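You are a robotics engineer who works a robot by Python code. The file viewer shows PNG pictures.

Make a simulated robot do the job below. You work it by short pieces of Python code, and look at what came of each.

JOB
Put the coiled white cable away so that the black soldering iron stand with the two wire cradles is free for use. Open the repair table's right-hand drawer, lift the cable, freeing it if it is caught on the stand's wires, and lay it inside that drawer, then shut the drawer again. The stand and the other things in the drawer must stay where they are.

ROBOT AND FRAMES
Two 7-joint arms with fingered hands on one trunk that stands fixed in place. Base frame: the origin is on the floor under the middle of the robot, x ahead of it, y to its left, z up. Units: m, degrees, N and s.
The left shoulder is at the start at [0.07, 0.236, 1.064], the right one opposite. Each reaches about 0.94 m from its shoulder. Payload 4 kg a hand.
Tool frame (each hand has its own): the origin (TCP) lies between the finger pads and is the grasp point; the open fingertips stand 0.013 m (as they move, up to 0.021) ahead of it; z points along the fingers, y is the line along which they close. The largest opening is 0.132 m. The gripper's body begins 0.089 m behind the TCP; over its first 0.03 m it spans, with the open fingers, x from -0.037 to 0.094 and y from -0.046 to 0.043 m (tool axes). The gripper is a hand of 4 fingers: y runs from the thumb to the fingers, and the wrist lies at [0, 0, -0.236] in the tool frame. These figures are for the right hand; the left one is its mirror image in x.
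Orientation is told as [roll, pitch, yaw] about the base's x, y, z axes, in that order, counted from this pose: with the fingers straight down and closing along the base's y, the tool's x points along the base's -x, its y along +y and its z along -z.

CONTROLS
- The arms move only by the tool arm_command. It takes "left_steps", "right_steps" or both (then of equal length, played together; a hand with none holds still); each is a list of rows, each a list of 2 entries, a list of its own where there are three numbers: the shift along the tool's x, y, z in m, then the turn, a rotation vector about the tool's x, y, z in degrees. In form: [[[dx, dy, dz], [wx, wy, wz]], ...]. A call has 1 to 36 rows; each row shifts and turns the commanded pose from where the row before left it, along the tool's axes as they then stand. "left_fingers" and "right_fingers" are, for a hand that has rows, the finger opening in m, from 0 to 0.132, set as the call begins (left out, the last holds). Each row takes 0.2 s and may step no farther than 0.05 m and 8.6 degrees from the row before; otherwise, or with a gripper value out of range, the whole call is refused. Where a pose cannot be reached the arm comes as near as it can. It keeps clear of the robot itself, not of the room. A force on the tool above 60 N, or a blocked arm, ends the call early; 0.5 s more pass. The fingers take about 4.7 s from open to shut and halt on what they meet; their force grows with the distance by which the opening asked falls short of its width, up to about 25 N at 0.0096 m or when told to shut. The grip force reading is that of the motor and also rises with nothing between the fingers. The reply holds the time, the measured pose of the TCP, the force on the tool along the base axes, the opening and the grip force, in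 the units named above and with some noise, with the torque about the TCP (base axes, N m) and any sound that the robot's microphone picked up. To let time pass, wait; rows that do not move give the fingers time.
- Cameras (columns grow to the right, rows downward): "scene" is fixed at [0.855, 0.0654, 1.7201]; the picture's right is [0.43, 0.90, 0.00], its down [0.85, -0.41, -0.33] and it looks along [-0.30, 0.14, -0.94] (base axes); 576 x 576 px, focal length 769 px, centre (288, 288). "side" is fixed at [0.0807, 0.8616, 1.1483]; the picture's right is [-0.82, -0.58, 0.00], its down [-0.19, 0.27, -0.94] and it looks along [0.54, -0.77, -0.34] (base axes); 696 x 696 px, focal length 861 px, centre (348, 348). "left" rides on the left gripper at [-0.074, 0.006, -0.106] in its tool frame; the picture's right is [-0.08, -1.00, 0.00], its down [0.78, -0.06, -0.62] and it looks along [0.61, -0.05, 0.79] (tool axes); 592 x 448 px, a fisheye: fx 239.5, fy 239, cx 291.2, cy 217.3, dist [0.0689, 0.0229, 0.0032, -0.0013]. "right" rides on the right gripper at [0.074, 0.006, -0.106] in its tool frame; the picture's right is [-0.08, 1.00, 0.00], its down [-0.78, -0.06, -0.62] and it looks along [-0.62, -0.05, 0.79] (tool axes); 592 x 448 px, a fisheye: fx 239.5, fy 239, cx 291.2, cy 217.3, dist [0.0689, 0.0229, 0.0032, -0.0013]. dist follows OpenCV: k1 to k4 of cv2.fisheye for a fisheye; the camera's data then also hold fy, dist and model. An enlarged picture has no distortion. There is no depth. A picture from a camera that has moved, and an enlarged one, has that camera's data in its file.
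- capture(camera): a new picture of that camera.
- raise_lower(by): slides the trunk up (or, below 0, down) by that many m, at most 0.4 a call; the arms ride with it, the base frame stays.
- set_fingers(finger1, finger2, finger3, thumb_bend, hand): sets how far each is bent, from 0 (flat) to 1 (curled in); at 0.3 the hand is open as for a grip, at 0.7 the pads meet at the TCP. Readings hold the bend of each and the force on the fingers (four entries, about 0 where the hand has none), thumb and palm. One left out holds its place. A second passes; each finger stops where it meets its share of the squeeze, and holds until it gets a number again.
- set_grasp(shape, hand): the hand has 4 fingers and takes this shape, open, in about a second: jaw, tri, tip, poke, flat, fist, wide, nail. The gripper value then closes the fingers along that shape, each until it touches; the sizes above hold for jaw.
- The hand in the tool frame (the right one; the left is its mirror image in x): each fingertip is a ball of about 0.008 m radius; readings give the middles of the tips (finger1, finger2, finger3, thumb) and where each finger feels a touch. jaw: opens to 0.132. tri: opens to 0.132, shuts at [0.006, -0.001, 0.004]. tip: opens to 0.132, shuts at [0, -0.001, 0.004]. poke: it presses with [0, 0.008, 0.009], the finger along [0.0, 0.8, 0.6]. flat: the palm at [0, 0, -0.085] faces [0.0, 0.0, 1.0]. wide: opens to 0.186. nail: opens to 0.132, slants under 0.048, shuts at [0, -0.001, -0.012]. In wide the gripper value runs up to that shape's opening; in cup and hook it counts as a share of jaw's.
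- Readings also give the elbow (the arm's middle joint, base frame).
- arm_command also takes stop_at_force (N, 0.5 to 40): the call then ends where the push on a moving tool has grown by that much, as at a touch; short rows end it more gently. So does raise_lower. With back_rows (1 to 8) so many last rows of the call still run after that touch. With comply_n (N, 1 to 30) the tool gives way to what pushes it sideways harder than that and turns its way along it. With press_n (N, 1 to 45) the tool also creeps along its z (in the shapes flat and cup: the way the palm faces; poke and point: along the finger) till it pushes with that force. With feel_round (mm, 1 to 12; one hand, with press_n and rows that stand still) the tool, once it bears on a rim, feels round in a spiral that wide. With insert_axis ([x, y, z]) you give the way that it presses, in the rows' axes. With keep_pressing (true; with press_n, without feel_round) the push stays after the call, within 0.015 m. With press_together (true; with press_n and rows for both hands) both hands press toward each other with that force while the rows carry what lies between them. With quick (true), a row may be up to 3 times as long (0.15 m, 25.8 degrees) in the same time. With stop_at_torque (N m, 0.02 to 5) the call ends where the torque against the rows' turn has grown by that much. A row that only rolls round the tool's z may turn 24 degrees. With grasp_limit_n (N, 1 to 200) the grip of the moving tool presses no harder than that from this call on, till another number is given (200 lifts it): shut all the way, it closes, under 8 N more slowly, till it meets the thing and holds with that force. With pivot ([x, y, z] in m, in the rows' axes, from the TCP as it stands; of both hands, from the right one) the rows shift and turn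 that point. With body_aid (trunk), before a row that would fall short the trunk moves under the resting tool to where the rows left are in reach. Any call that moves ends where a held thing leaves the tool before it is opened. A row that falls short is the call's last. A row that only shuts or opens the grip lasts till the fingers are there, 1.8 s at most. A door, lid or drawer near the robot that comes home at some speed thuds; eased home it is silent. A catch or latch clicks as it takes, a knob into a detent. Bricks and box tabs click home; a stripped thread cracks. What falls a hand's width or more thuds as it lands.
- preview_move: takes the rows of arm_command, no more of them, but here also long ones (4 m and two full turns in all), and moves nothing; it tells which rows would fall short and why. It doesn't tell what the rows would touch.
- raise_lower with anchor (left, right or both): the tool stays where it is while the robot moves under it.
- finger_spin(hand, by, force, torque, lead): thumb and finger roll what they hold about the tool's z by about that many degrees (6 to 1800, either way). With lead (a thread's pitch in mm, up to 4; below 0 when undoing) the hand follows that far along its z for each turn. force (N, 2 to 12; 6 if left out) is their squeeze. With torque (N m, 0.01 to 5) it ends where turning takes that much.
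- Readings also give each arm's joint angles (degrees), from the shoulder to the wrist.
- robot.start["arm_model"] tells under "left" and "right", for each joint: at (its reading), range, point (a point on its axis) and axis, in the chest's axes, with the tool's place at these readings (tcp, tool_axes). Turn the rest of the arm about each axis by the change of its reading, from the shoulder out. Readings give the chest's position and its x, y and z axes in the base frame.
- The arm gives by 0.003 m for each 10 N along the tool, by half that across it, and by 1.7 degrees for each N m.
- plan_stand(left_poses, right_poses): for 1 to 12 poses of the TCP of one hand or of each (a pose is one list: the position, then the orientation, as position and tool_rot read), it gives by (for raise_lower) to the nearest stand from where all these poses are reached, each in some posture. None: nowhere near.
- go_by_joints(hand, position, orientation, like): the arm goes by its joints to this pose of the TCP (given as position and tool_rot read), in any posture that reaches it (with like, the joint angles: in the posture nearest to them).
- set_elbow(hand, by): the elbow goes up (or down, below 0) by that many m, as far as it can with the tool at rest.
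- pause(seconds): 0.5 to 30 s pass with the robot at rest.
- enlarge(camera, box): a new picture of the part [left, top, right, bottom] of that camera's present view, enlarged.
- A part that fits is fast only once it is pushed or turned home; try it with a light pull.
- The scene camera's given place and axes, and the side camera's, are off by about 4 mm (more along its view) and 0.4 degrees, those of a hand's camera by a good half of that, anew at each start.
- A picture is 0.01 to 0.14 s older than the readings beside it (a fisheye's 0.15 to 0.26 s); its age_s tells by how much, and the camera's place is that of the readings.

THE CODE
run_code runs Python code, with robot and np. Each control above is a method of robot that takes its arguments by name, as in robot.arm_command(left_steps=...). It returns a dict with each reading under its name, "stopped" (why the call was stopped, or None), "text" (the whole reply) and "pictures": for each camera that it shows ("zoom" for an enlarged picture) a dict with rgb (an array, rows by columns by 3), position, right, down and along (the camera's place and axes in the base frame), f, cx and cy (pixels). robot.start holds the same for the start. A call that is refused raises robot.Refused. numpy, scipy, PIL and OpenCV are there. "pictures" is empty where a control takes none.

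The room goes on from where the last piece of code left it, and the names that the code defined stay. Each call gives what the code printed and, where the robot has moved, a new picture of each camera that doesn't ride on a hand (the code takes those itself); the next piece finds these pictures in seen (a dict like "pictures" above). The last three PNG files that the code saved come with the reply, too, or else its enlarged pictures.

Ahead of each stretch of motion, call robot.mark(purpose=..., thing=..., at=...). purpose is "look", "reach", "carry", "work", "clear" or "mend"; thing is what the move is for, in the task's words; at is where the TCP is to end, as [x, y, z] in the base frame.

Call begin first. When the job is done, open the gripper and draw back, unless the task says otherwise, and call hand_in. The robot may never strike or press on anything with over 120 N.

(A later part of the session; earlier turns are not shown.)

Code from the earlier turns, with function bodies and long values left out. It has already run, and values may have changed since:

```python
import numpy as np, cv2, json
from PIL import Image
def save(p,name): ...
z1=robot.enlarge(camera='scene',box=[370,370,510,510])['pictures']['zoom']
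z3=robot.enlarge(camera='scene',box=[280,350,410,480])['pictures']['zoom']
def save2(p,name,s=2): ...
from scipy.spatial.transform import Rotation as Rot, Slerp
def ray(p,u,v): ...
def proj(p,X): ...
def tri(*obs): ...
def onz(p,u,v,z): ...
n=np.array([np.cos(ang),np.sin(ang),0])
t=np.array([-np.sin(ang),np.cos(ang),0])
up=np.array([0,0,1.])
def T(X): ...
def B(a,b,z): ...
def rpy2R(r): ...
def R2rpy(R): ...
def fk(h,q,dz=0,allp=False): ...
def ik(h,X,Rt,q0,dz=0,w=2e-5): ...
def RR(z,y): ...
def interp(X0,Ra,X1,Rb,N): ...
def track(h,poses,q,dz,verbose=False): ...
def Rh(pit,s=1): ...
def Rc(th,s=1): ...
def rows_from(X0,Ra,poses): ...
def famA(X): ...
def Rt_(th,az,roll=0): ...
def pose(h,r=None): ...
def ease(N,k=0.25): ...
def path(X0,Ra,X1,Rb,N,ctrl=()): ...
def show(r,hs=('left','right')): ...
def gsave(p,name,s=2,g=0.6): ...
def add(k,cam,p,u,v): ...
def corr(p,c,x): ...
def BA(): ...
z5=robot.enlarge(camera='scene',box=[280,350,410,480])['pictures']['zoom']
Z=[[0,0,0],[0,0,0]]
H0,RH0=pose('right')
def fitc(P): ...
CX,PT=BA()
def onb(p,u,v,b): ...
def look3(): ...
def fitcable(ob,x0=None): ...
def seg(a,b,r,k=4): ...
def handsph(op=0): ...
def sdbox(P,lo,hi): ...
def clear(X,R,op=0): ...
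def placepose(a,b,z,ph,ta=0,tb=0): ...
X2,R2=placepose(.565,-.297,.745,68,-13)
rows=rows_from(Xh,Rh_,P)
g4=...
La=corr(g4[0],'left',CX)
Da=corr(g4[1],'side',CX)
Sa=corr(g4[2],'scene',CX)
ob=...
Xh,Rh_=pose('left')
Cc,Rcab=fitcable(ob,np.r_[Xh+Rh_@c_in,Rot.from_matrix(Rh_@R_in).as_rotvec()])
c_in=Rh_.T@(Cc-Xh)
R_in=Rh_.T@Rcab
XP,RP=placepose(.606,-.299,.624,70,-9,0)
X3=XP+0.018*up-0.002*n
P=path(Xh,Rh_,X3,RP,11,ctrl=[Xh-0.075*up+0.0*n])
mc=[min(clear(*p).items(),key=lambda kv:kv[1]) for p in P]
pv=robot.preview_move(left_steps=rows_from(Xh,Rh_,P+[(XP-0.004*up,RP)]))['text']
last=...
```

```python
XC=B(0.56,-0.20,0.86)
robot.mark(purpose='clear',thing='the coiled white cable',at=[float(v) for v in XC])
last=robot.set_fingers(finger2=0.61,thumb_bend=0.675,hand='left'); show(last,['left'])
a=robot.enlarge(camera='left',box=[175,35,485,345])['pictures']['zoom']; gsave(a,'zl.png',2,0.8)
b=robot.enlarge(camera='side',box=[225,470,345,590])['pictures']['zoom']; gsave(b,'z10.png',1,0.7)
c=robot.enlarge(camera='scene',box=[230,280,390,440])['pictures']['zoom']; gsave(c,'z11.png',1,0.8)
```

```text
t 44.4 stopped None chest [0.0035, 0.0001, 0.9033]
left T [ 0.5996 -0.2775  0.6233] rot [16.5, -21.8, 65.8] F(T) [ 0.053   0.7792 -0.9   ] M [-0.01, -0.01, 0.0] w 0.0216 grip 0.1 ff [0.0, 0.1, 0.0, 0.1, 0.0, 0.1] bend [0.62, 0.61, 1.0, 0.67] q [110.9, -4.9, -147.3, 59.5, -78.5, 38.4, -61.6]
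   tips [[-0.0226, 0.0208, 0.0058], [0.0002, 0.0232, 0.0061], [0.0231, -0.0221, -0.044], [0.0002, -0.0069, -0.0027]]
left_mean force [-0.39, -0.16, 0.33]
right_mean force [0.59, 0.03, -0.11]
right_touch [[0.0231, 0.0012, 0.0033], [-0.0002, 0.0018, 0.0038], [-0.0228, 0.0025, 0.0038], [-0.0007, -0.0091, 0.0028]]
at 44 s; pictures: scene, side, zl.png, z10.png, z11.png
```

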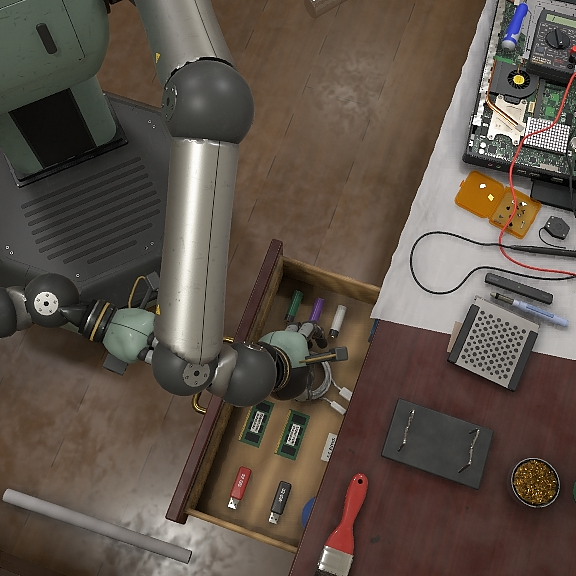

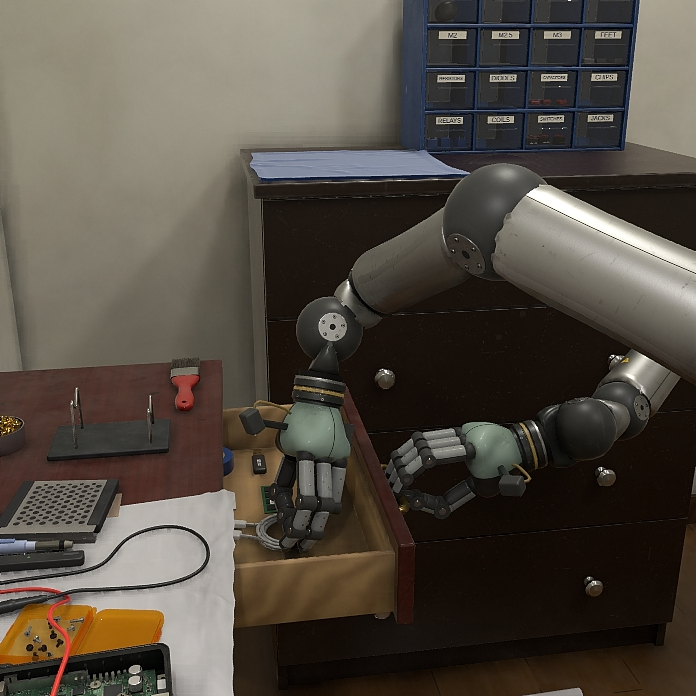

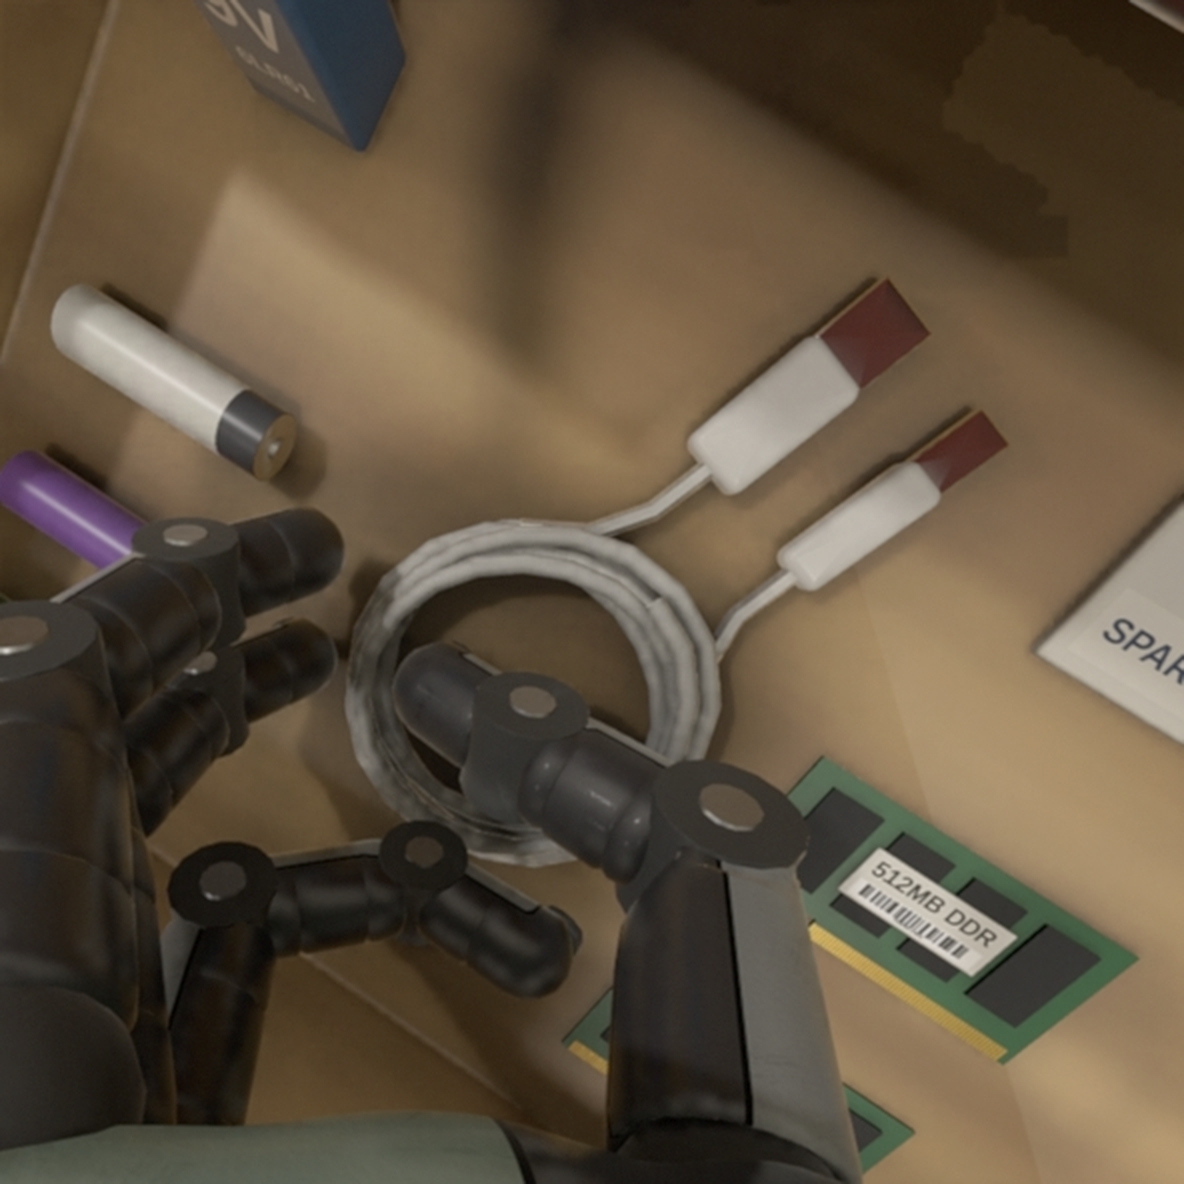

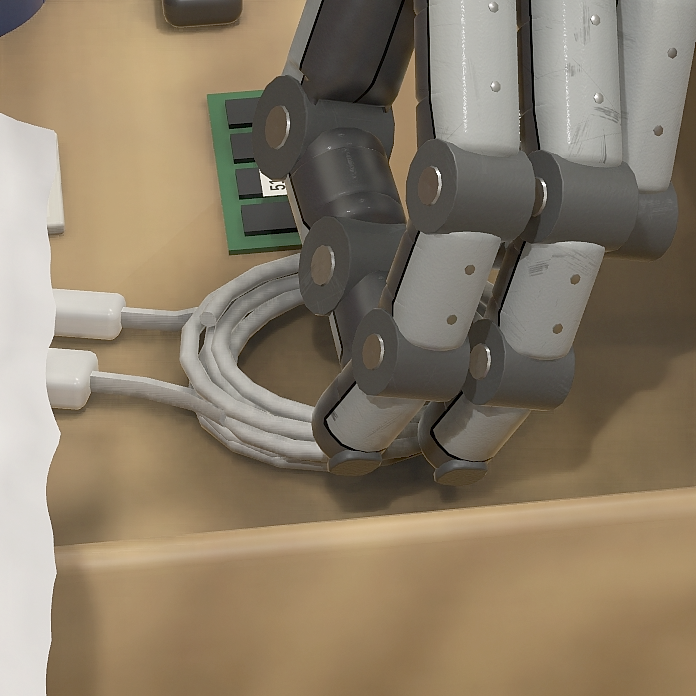

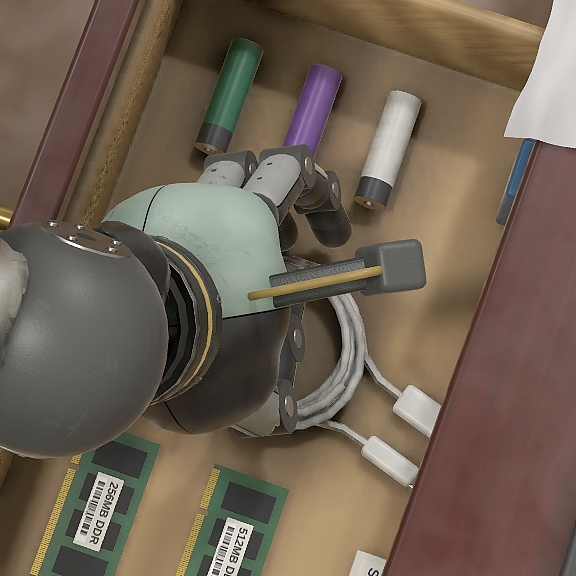

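```python
X0,Ra=pose('left')
XC=B(0.53,-0.12,0.86); RCl=Rt_(20,35)
robot.mark(purpose='clear',thing='the coiled white cable',at=[float(v) for v in XC])
X1=X0+0.11*up-0.010*n+0.004*t; R1=Rot.from_rotvec(np.radians(-5)*n).as_matrix()@Ra
P1=path(X0,Ra,X1,R1,8,ctrl=[X0+0.05*up-0.007*t]); P2=path(X1,R1,XC,RCl,11,ctrl=[X1+0.08*up+0.02*t])
print([min([kv for kv in clear(*p,0.007).items() if kv[0][0]=='h'],key=lambda kv:kv[1]) for p in P1+P2])
pv=robot.preview_move(left_steps=rows_from(X0,Ra,P1+P2))['text']; print(pv)
if 'would fall short' not in pv:
    last=robot.arm_command(left_steps=rows_from(X0,Ra,P1)); show(last,['left'])
    a=robot.capture(camera='left')['pictures']['left']; gsave(a,'zl.png',2,0.8)
    if last['stopped'] is None and max(last['left_finger forces'])<0.5:
        last=robot.arm_command(left_steps=rows_from(X1,R1,P2),left_fingers=0.132); show(last)
    z14=robot.enlarge(camera='scene',box=[120,226,470,576])['pictures']['zoom']; gsave(z14,'z7.png',2,0.8)
```

```text
[('h_floor', 0.0051), ('h_floor', 0.0189), ('h_front', 0.0273), ('h_front', 0.034), ('h_front', 0.0403), ('h_front', 0.0509), ('h_cloth', 0.0575), ('h_cloth', 0.0592), ('h_cloth', 0.0596), ('h_cloth', 0.062), ('h_cloth', 0.0686), ('h_cloth', 0.0786), ('h_cloth', 0.0913), ('h_cloth', 0.1051), ('h_cloth', 0.1192), ('h_cloth', 0.1337), ('h_front', 0.147), ('h_front', 0.1555), ('h_front', 0.1603)]
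every row is in reach
left fingertips at the last pose, as now bent (base frame): [[0.472, 0.31, 0.861], [0.453, 0.3, 0.853], [0.447, 0.241, 0.892], [0.468, 0.273, 0.861]]
t 46.4 stopped None chest [0.0033, 0.0002, 0.9035]
left T [ 0.5892 -0.2732  0.7324] rot [11.7, -20.0, 67.3] F(T) [ 0.4242  0.0096 -0.8   ] M [0.01, 0.03, -0.01] w 0.0216 grip 0.0 ff [0.0, 0.0, 0.0, 0.1, 0.1, 0.1] bend [0.62, 0.61, 1.0, 0.67] q [127.0, -1.4, -146.0, 70.9, -77.3, 44.0, -60.1]
   tips [[-0.0226, 0.0208, 0.0058], [0.0002, 0.0232, 0.0061], [0.0231, -0.0221, -0.044], [0.0002, -0.0069, -0.0027]]
right_touch [[0.0233, 0.0005, 0.0031], [0.0009, 0.0011, 0.0046], [-0.0231, 0.0026, 0.004], [-0.0003, -0.009, 0.0032]]
left joints allow a turn about the tool's z of [110.0, -230.0]
t 49.1 stopped None chest [0.0026, -0.0001, 0.9022]
left T [ 0.5275 -0.1174  0.8598] rot [-0.1, -20.2, 35.2] F(T) [-0.0595 -0.4965  0.3   ] M [0.0, 0.0, 0.02] w 0.1316 grip 0.0 ff [0.0, 0.1, 0.1, 0.1, 0.0, 0.0] bend [0.3, 0.3, 0.3, 0.3] q [164.0, 37.3, -134.0, 124.0, -75.6, 30.1, -75.9]
   tips [[-0.0234, 0.0743, 0.0049], [0.0003, 0.0737, 0.0039], [0.0226, 0.0744, 0.0051], [-0.0002, -0.0757, 0.0029]]
right T [ 0.4665 -0.3438  0.6403] rot [74.8, -0.2, -46.5] F(T) [-1.4509 -1.5182 -0.3   ] M [-0.03, -0.06, -0.02] w 0.008 grip 25.2 ff [6.4, 7.3, 7.3, 0.0, 22.2, 0.1] bend [0.71, 0.71, 0.7, 0.66] q [73.1, 36.6, -109.6, 117.0, 21.1, -37.3, 69.0]
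   tips [[0.0227, 0.0066, 0.0034], [-0.0005, 0.0066, 0.0052], [-0.0223, 0.0071, 0.0049], [-0.0006, -0.0142, 0.0015]]
right_touch [[0.024, 0.0009, 0.0027], [-0.0001, 0.001, 0.0038], [-0.0234, 0.0029, 0.0039], [0.0, -0.0089, 0.0021]]
left joints allow a turn about the tool's z of [90.0, -250.0]
at 49 s; pictures: scene, side, zl.png, z7.png
```

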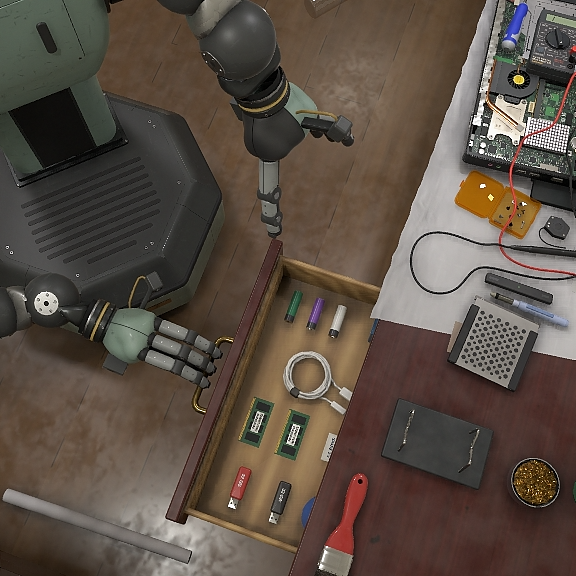

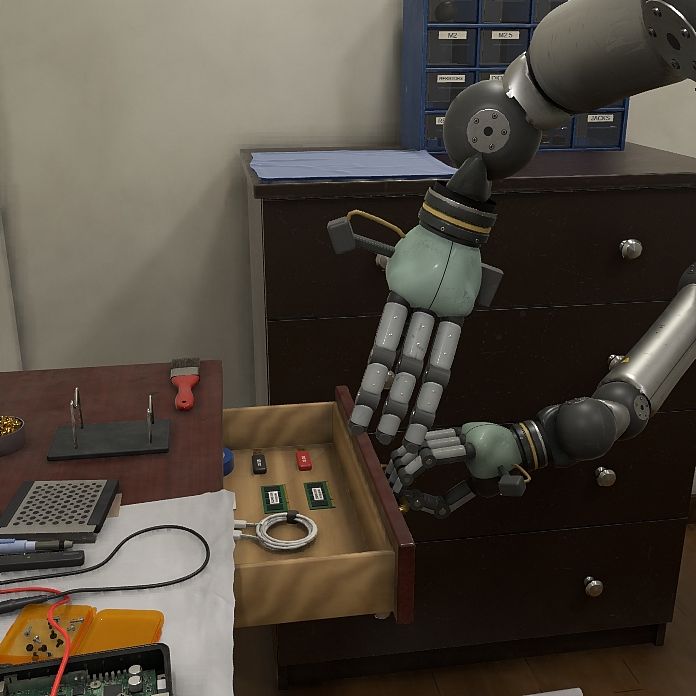

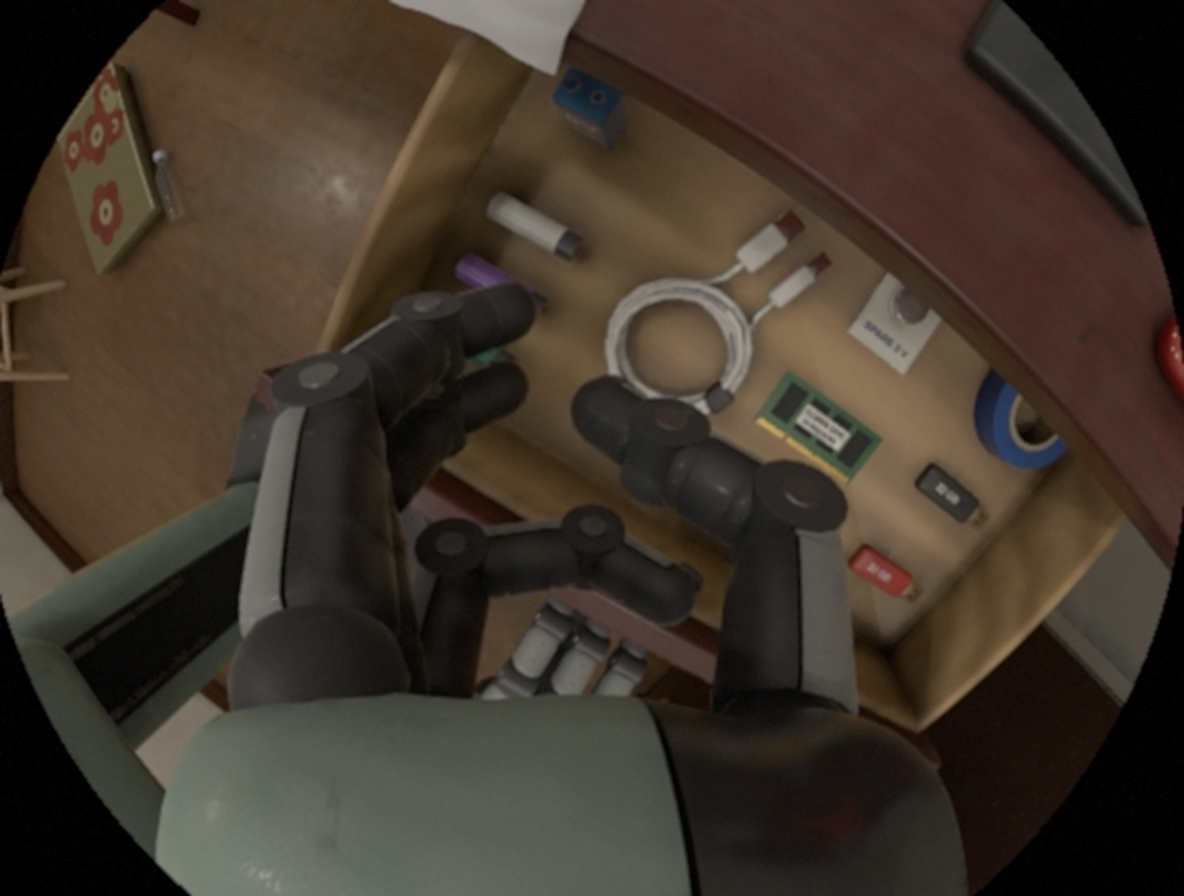

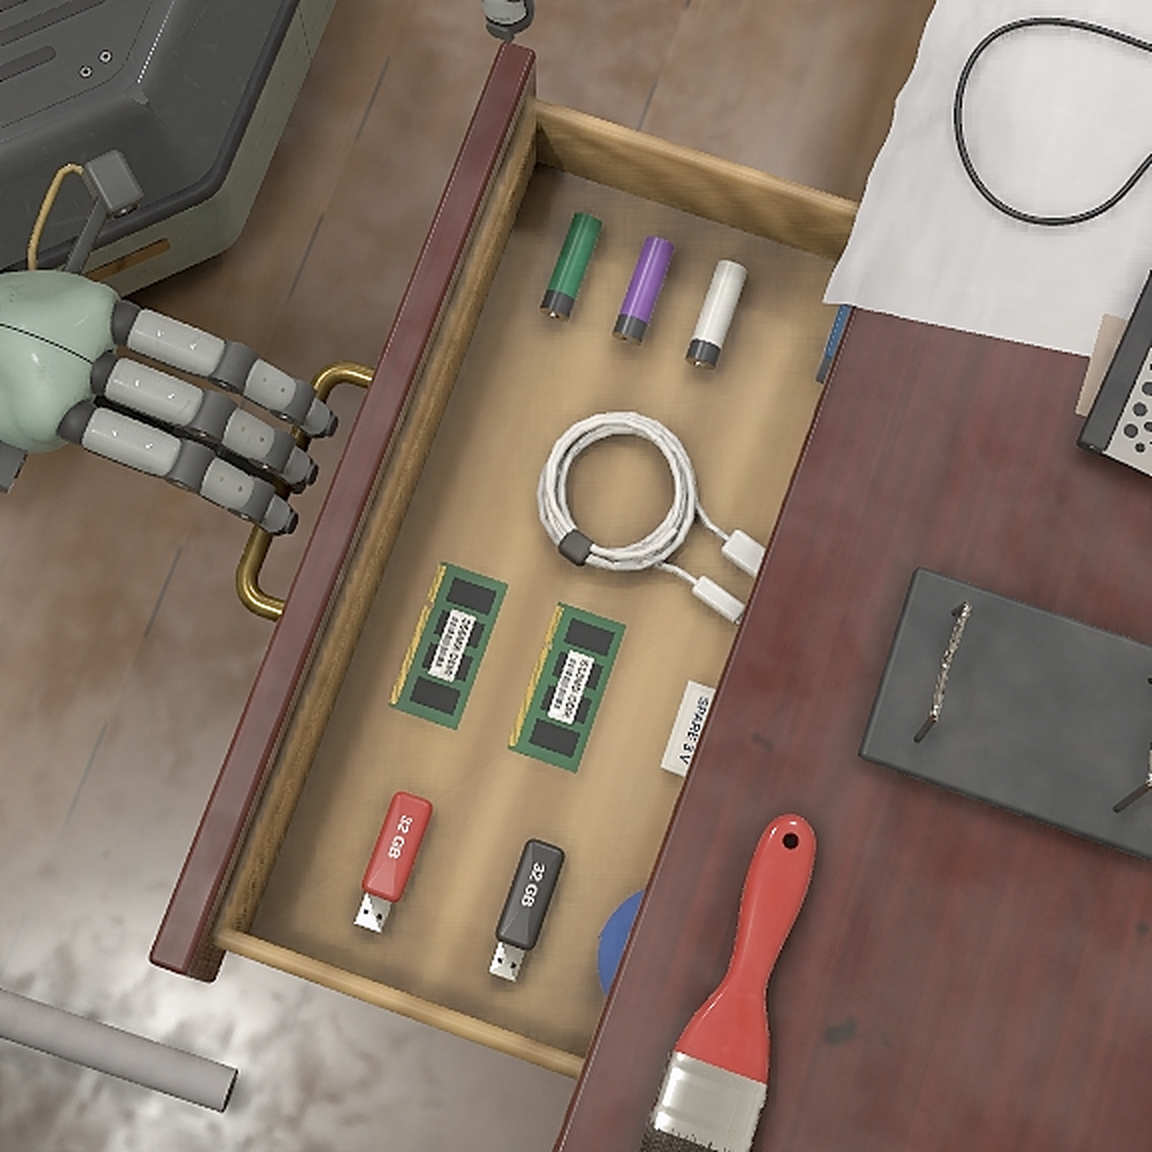

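```python
robot.mark(purpose='work',thing="the repair table's right-hand drawer",at=[float(v) for v in H0])
X0,Ra=pose('right'); dr=H0-X0; dr[2]=0; dr/=np.linalg.norm(dr)
X1=H0-0.010*dr
last=robot.arm_command(right_steps=rows_from(X0,Ra,path(X0,Ra,X1,Ra,22)),comply_n=6); show(last,['right'])
if last['stopped'] is None:
    X0,Ra=pose('right'); rem=(H0-X0)@dr; print('remaining',rem)
    last=robot.arm_command(right_steps=rows_from(X0,Ra,interp(X0,Ra,X0+(rem+0.005)*dr,Ra,8)),stop_at_force=9); show(last,['right'])
    print('remaining',(H0-pose('right')[0])@dr); print(last['text'][:300])
z15=robot.enlarge(camera='scene',box=[280,350,410,480])['pictures']['zoom']
Image.fromarray(np.hstack([z5['rgb'],z15['rgb']]).astype(np.uint8)).save('cmp.png')
a=robot.capture(camera='right')['pictures']['right']; gsave(a,'r.png',2,0.7)
```

```text
t 54.0 stopped None chest [0.0027, 0.0003, 0.9022]
right T [ 0.656  -0.339   0.6388] rot [74.8, -0.3, -46.6] F(T) [-2.047 -3.3    1.4  ] M [-0.03, -0.02, -0.02] w 0.008 grip 25.2 ff [6.9, 7.5, 7.5, 0.1, 22.0, 0.0] bend [0.71, 0.71, 0.7, 0.66] q [72.0, 10.3, -98.1, 78.4, 5.3, -26.5, 80.0]
   tips [[0.0227, 0.0066, 0.0034], [-0.0005, 0.0066, 0.0052], [-0.0223, 0.0071, 0.0049], [-0.0006, -0.0142, 0.0015]]
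right_touch [[0.0233, 0.0008, 0.0028], [-0.0001, 0.0014, 0.0036], [-0.0231, 0.0015, 0.0045], [0.0005, -0.0075, 0.003]]
right joints allow a turn about the tool's z of [160.0, -300.0]
remaining 0.010820133804343943
t 56.3 stopped stopped in row 8 (right hand): the force on the tool changed by as much as was asked; the commanded pose now lies on the row's line, as far along as the tool got chest [0.0034, 0.0011, 0.9036]
right T [ 0.6676 -0.338   0.6388] rot [74.8, -0.3, -46.6] F(T) [-2.7105 -2.1126  0.1   ] M [-0.03, -0.03, -0.04] w 0.0083 grip 24.7 ff [7.1, 7.7, 8.3, 0.1, 23.3, 0.0] bend [0.71, 0.71, 0.71, 0.66] q [71.8, 8.5, -97.3, 75.4, 4.6, -25.4, 80.0]
   tips [[0.0223, 0.006, 0.0039], [0.0001, 0.0073, 0.0039], [-0.0223, 0.0071, 0.0049], [-0.0006, -0.0142, 0.0015]]
right_touch [[0.0228, 0.0011, 0.0025], [0.0008, 0.0009, 0.0028], [-0.0233, 0.0021, 0.0045], [0.0006, -0.0082, 0.0016]]
right joints allow a turn about the tool's z of [160.0, -300.0]
heard thud
stopped in row 8 (right hand) the force on the tool changed by as much as was asked; the commanded pose now lies on the row's line, as far along as the tool got
remaining -0.0008503169750912837
time_s: 56.3
left_position: [0.463, 0.2788, 0.8588]
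left_tool_rot: [-0.1, -20.1, 35.2]
left_contact_force: [0.1, 0.1, -0.5]
left_wrist_torque: [0.02, -0.01, -0.02]
left_width: 0.1317
left_finger_force: 0.0
left_shape: jaw
left_bend: [0.3, 0.3, 0.3, 0.3]
left_finger forces: [0.0, 0.1, 0.1, 0.0, 0.0,
at 56 s; pictures: scene, side, cmp.png, r.png
```

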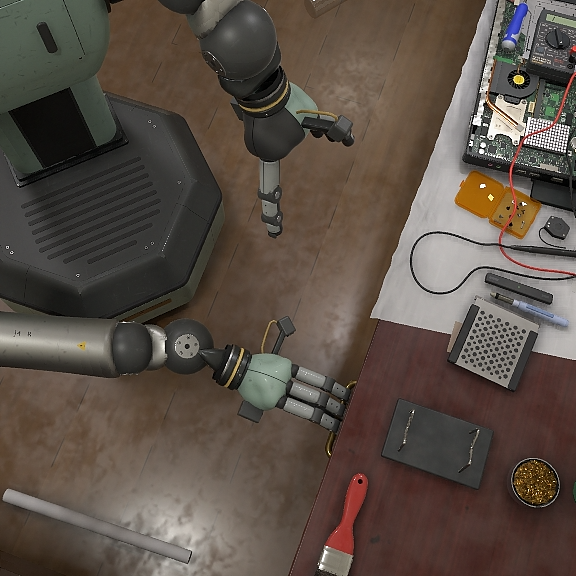

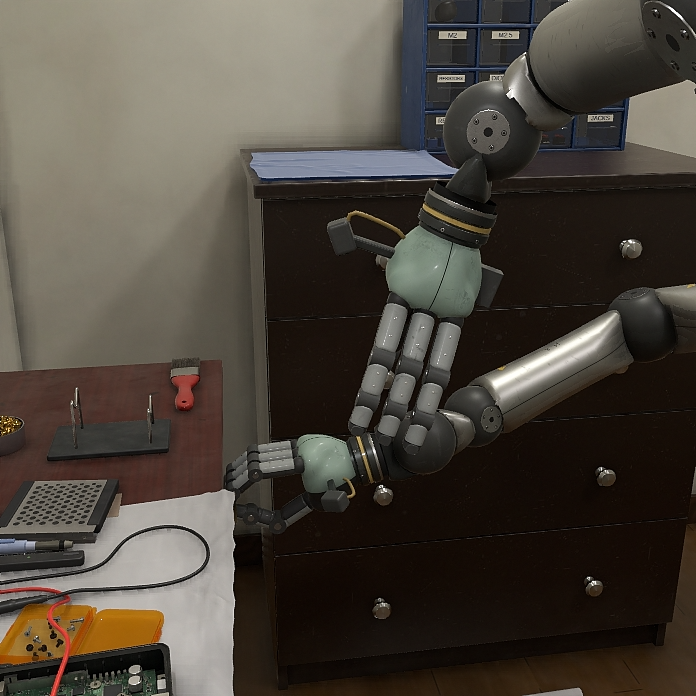

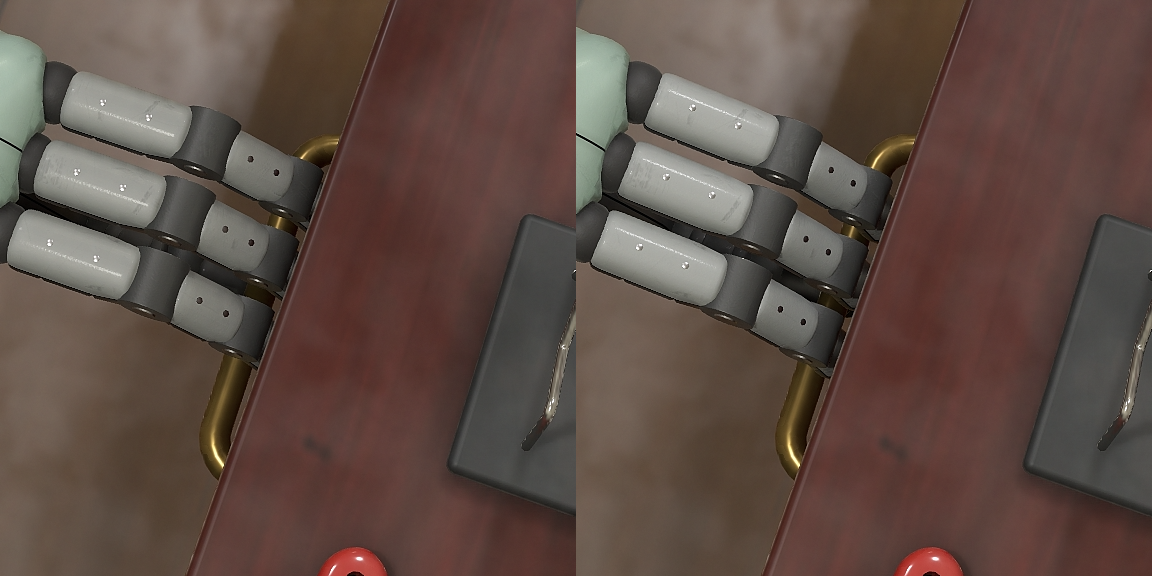

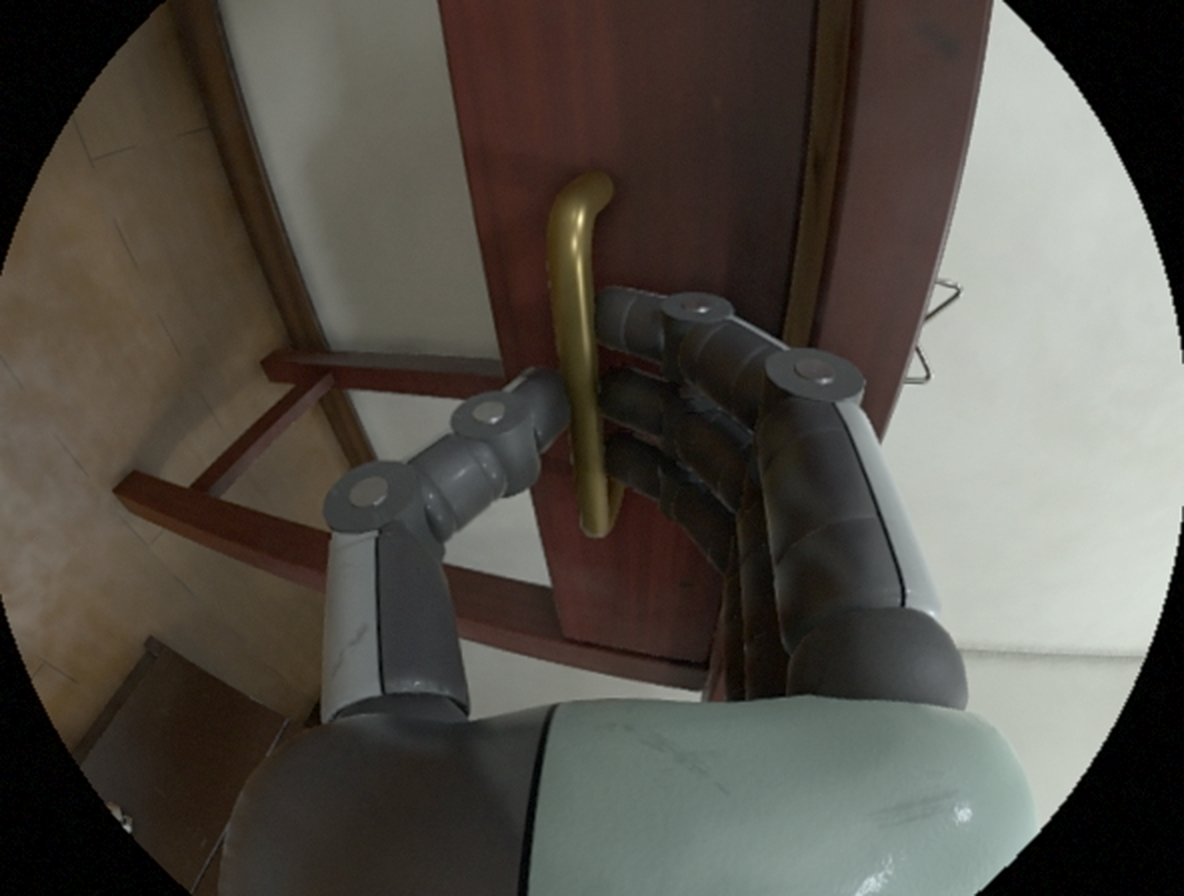

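```python
X0,Ra=pose('right'); X1=X0-0.16*Ra[:,2]
robot.mark(purpose='clear',thing="the repair table's right-hand drawer",at=[float(v) for v in X1])
last=robot.arm_command(right_steps=[Z],right_fingers=0.036); show(last,['right'])
if last['right_width']>0.028:
    X0,Ra=pose('right')
    last=robot.arm_command(right_steps=rows_from(X0,Ra,path(X0,Ra,X1,Ra,9)),right_fingers=0.10); show(last)
z16=robot.enlarge(camera='scene',box=[280,350,410,480])['pictures']['zoom']
z17=robot.enlarge(camera='scene',box=[370,370,510,510])['pictures']['zoom']
Image.fromarray(np.vstack([np.hstack([z3['rgb'],z16['rgb']]),np.hstack([z1['rgb'],z17['rgb']])]).astype(np.uint8)).save('cmp.png')
a=robot.capture(camera='right')['pictures']['right']; gsave(a,'r.png',2,0.7)
a=robot.capture(camera='left')['pictures']['left']; gsave(a,'l.png',2,0.7)
```

```text
t 58.4 stopped None chest [0.0036, 0.0013, 0.9036]
right T [ 0.6676 -0.3385  0.6386] rot [74.8, -0.2, -46.6] F(T) [ 0.7069  0.016  -0.1   ] M [0.01, -0.01, 0.0] w 0.0385 grip 0.0 ff [0.0, 0.1, 0.0, 0.0, 0.0, 0.0] bend [0.59, 0.59, 0.59, 0.58] q [71.8, 8.6, -97.3, 75.4, 4.5, -25.2, 80.0]
   tips [[0.0223, 0.0266, 0.0047], [-0.0001, 0.0251, 0.0049], [-0.0234, 0.0255, 0.005], [0.0, -0.0282, 0.0028]]
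left_mean force [0.14, 0.15, 0.07]
right_mean force [-0.49, -0.31, 0.01]
right joints allow a turn about the tool's z of [160.0, -300.0]
t 60.6 stopped None chest [0.0032, 0.0008, 0.9033]
left T [ 0.5268 -0.1185  0.8598] rot [-0.1, -20.1, 35.0] F(T) [ 0.7953 -0.76   -0.4   ] M [-0.02, -0.03, 0.0] w 0.1317 grip 0.0 ff [0.0, 0.0, 0.0, 0.0, 0.0, 0.0] bend [0.3, 0.3, 0.3, 0.3] q [164.0, 37.4, -133.9, 124.1, -75.6, 30.0, -75.8]
   tips [[-0.0234, 0.0743, 0.0049], [0.0003, 0.0737, 0.0039], [0.0226, 0.0744, 0.0051], [0.0004, -0.0759, 0.0036]]
right T [ 0.5123 -0.3353  0.6802] rot [74.8, -0.2, -46.6] F(T) [ 0.8611 -0.5463 -0.4   ] M [0.01, 0.03, -0.04] w 0.0987 grip 0.0 ff [0.0, 0.0, 0.1, 0.0, 0.0, 0.1] bend [0.4, 0.4, 0.4, 0.41] q [73.4, 31.8, -99.3, 112.9, 8.0, -39.3, 76.0]
   tips [[0.0227, 0.0581, 0.005], [-0.0002, 0.0582, 0.0042], [-0.023, 0.0573, 0.0048], [0.0004, -0.0591, 0.0036]]
right joints allow a turn about the tool's z of [150.0, -280.0]
at 61 s; pictures: scene, side, cmp.png, r.png, l.png
```

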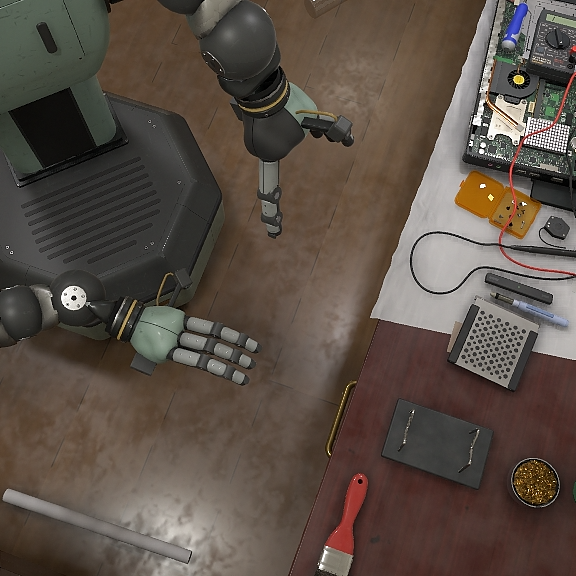

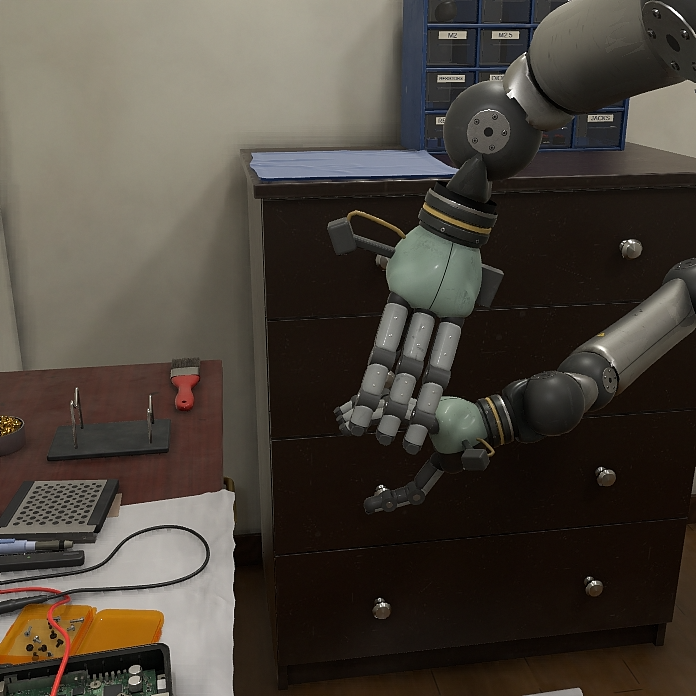

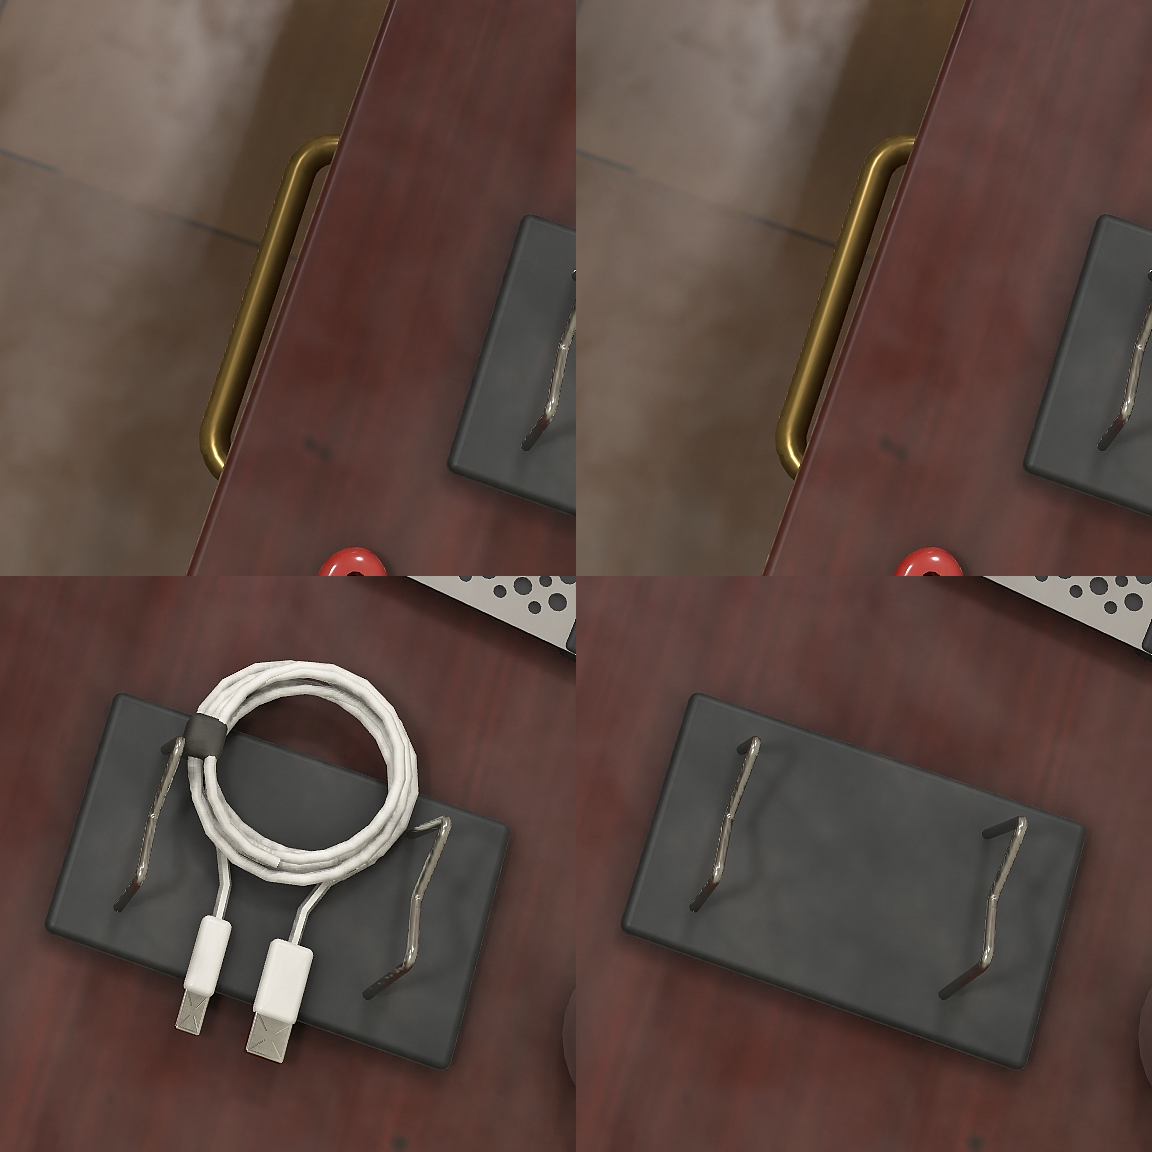

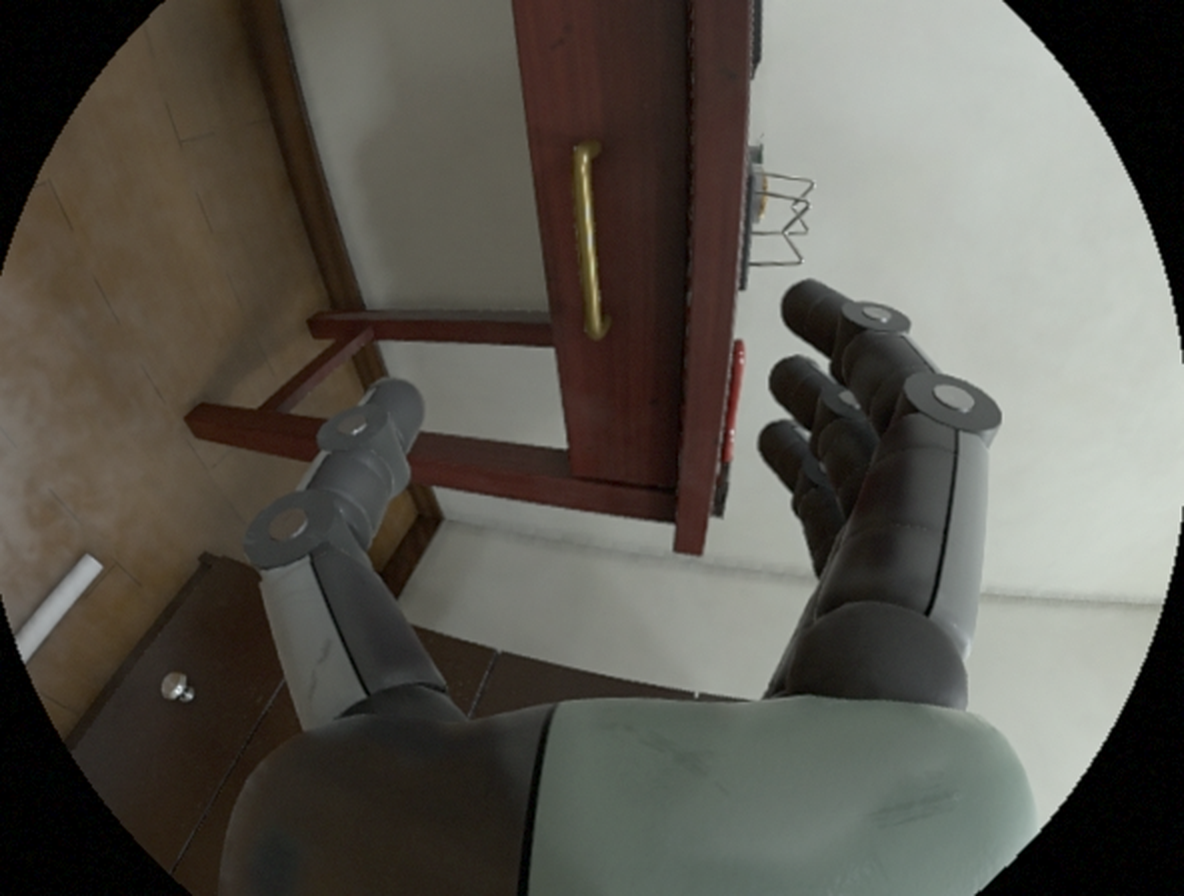

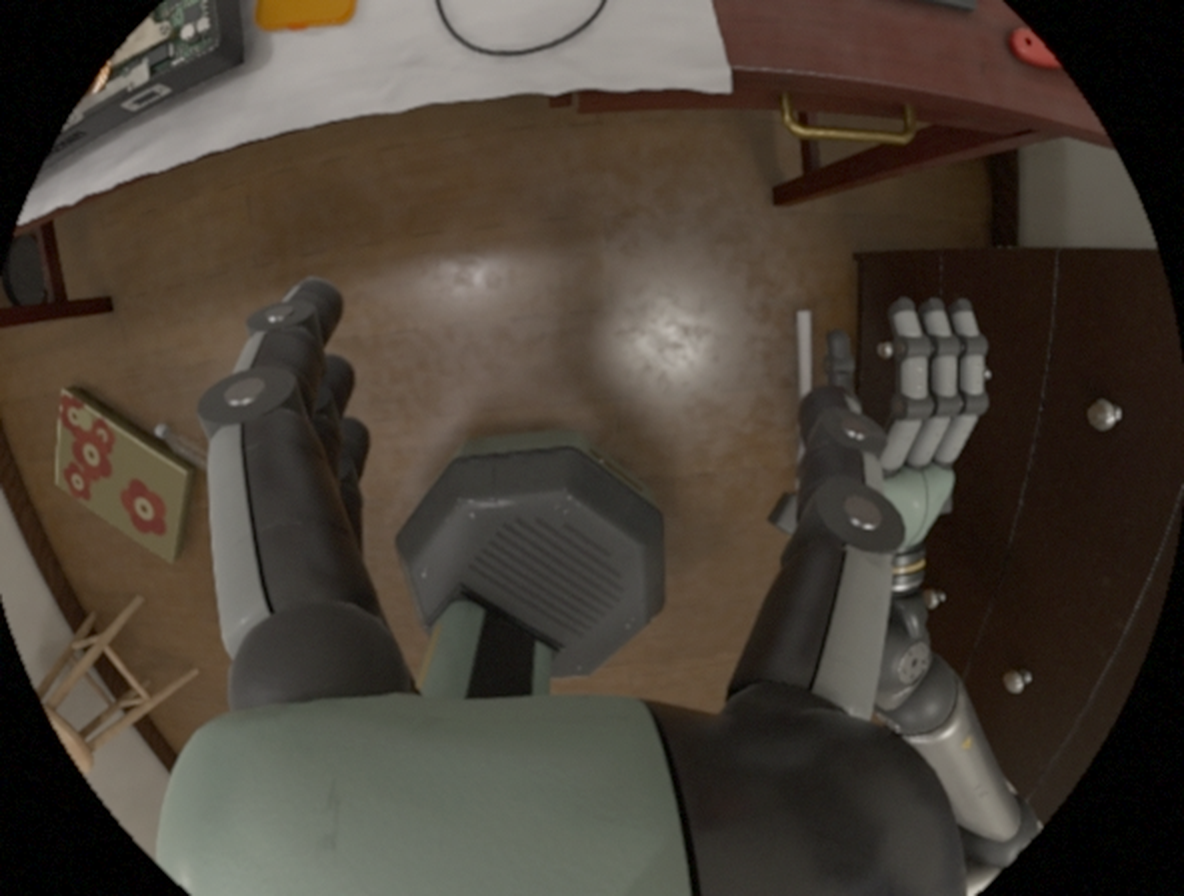

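Request:
hand_in()

```text
Handed in.
```

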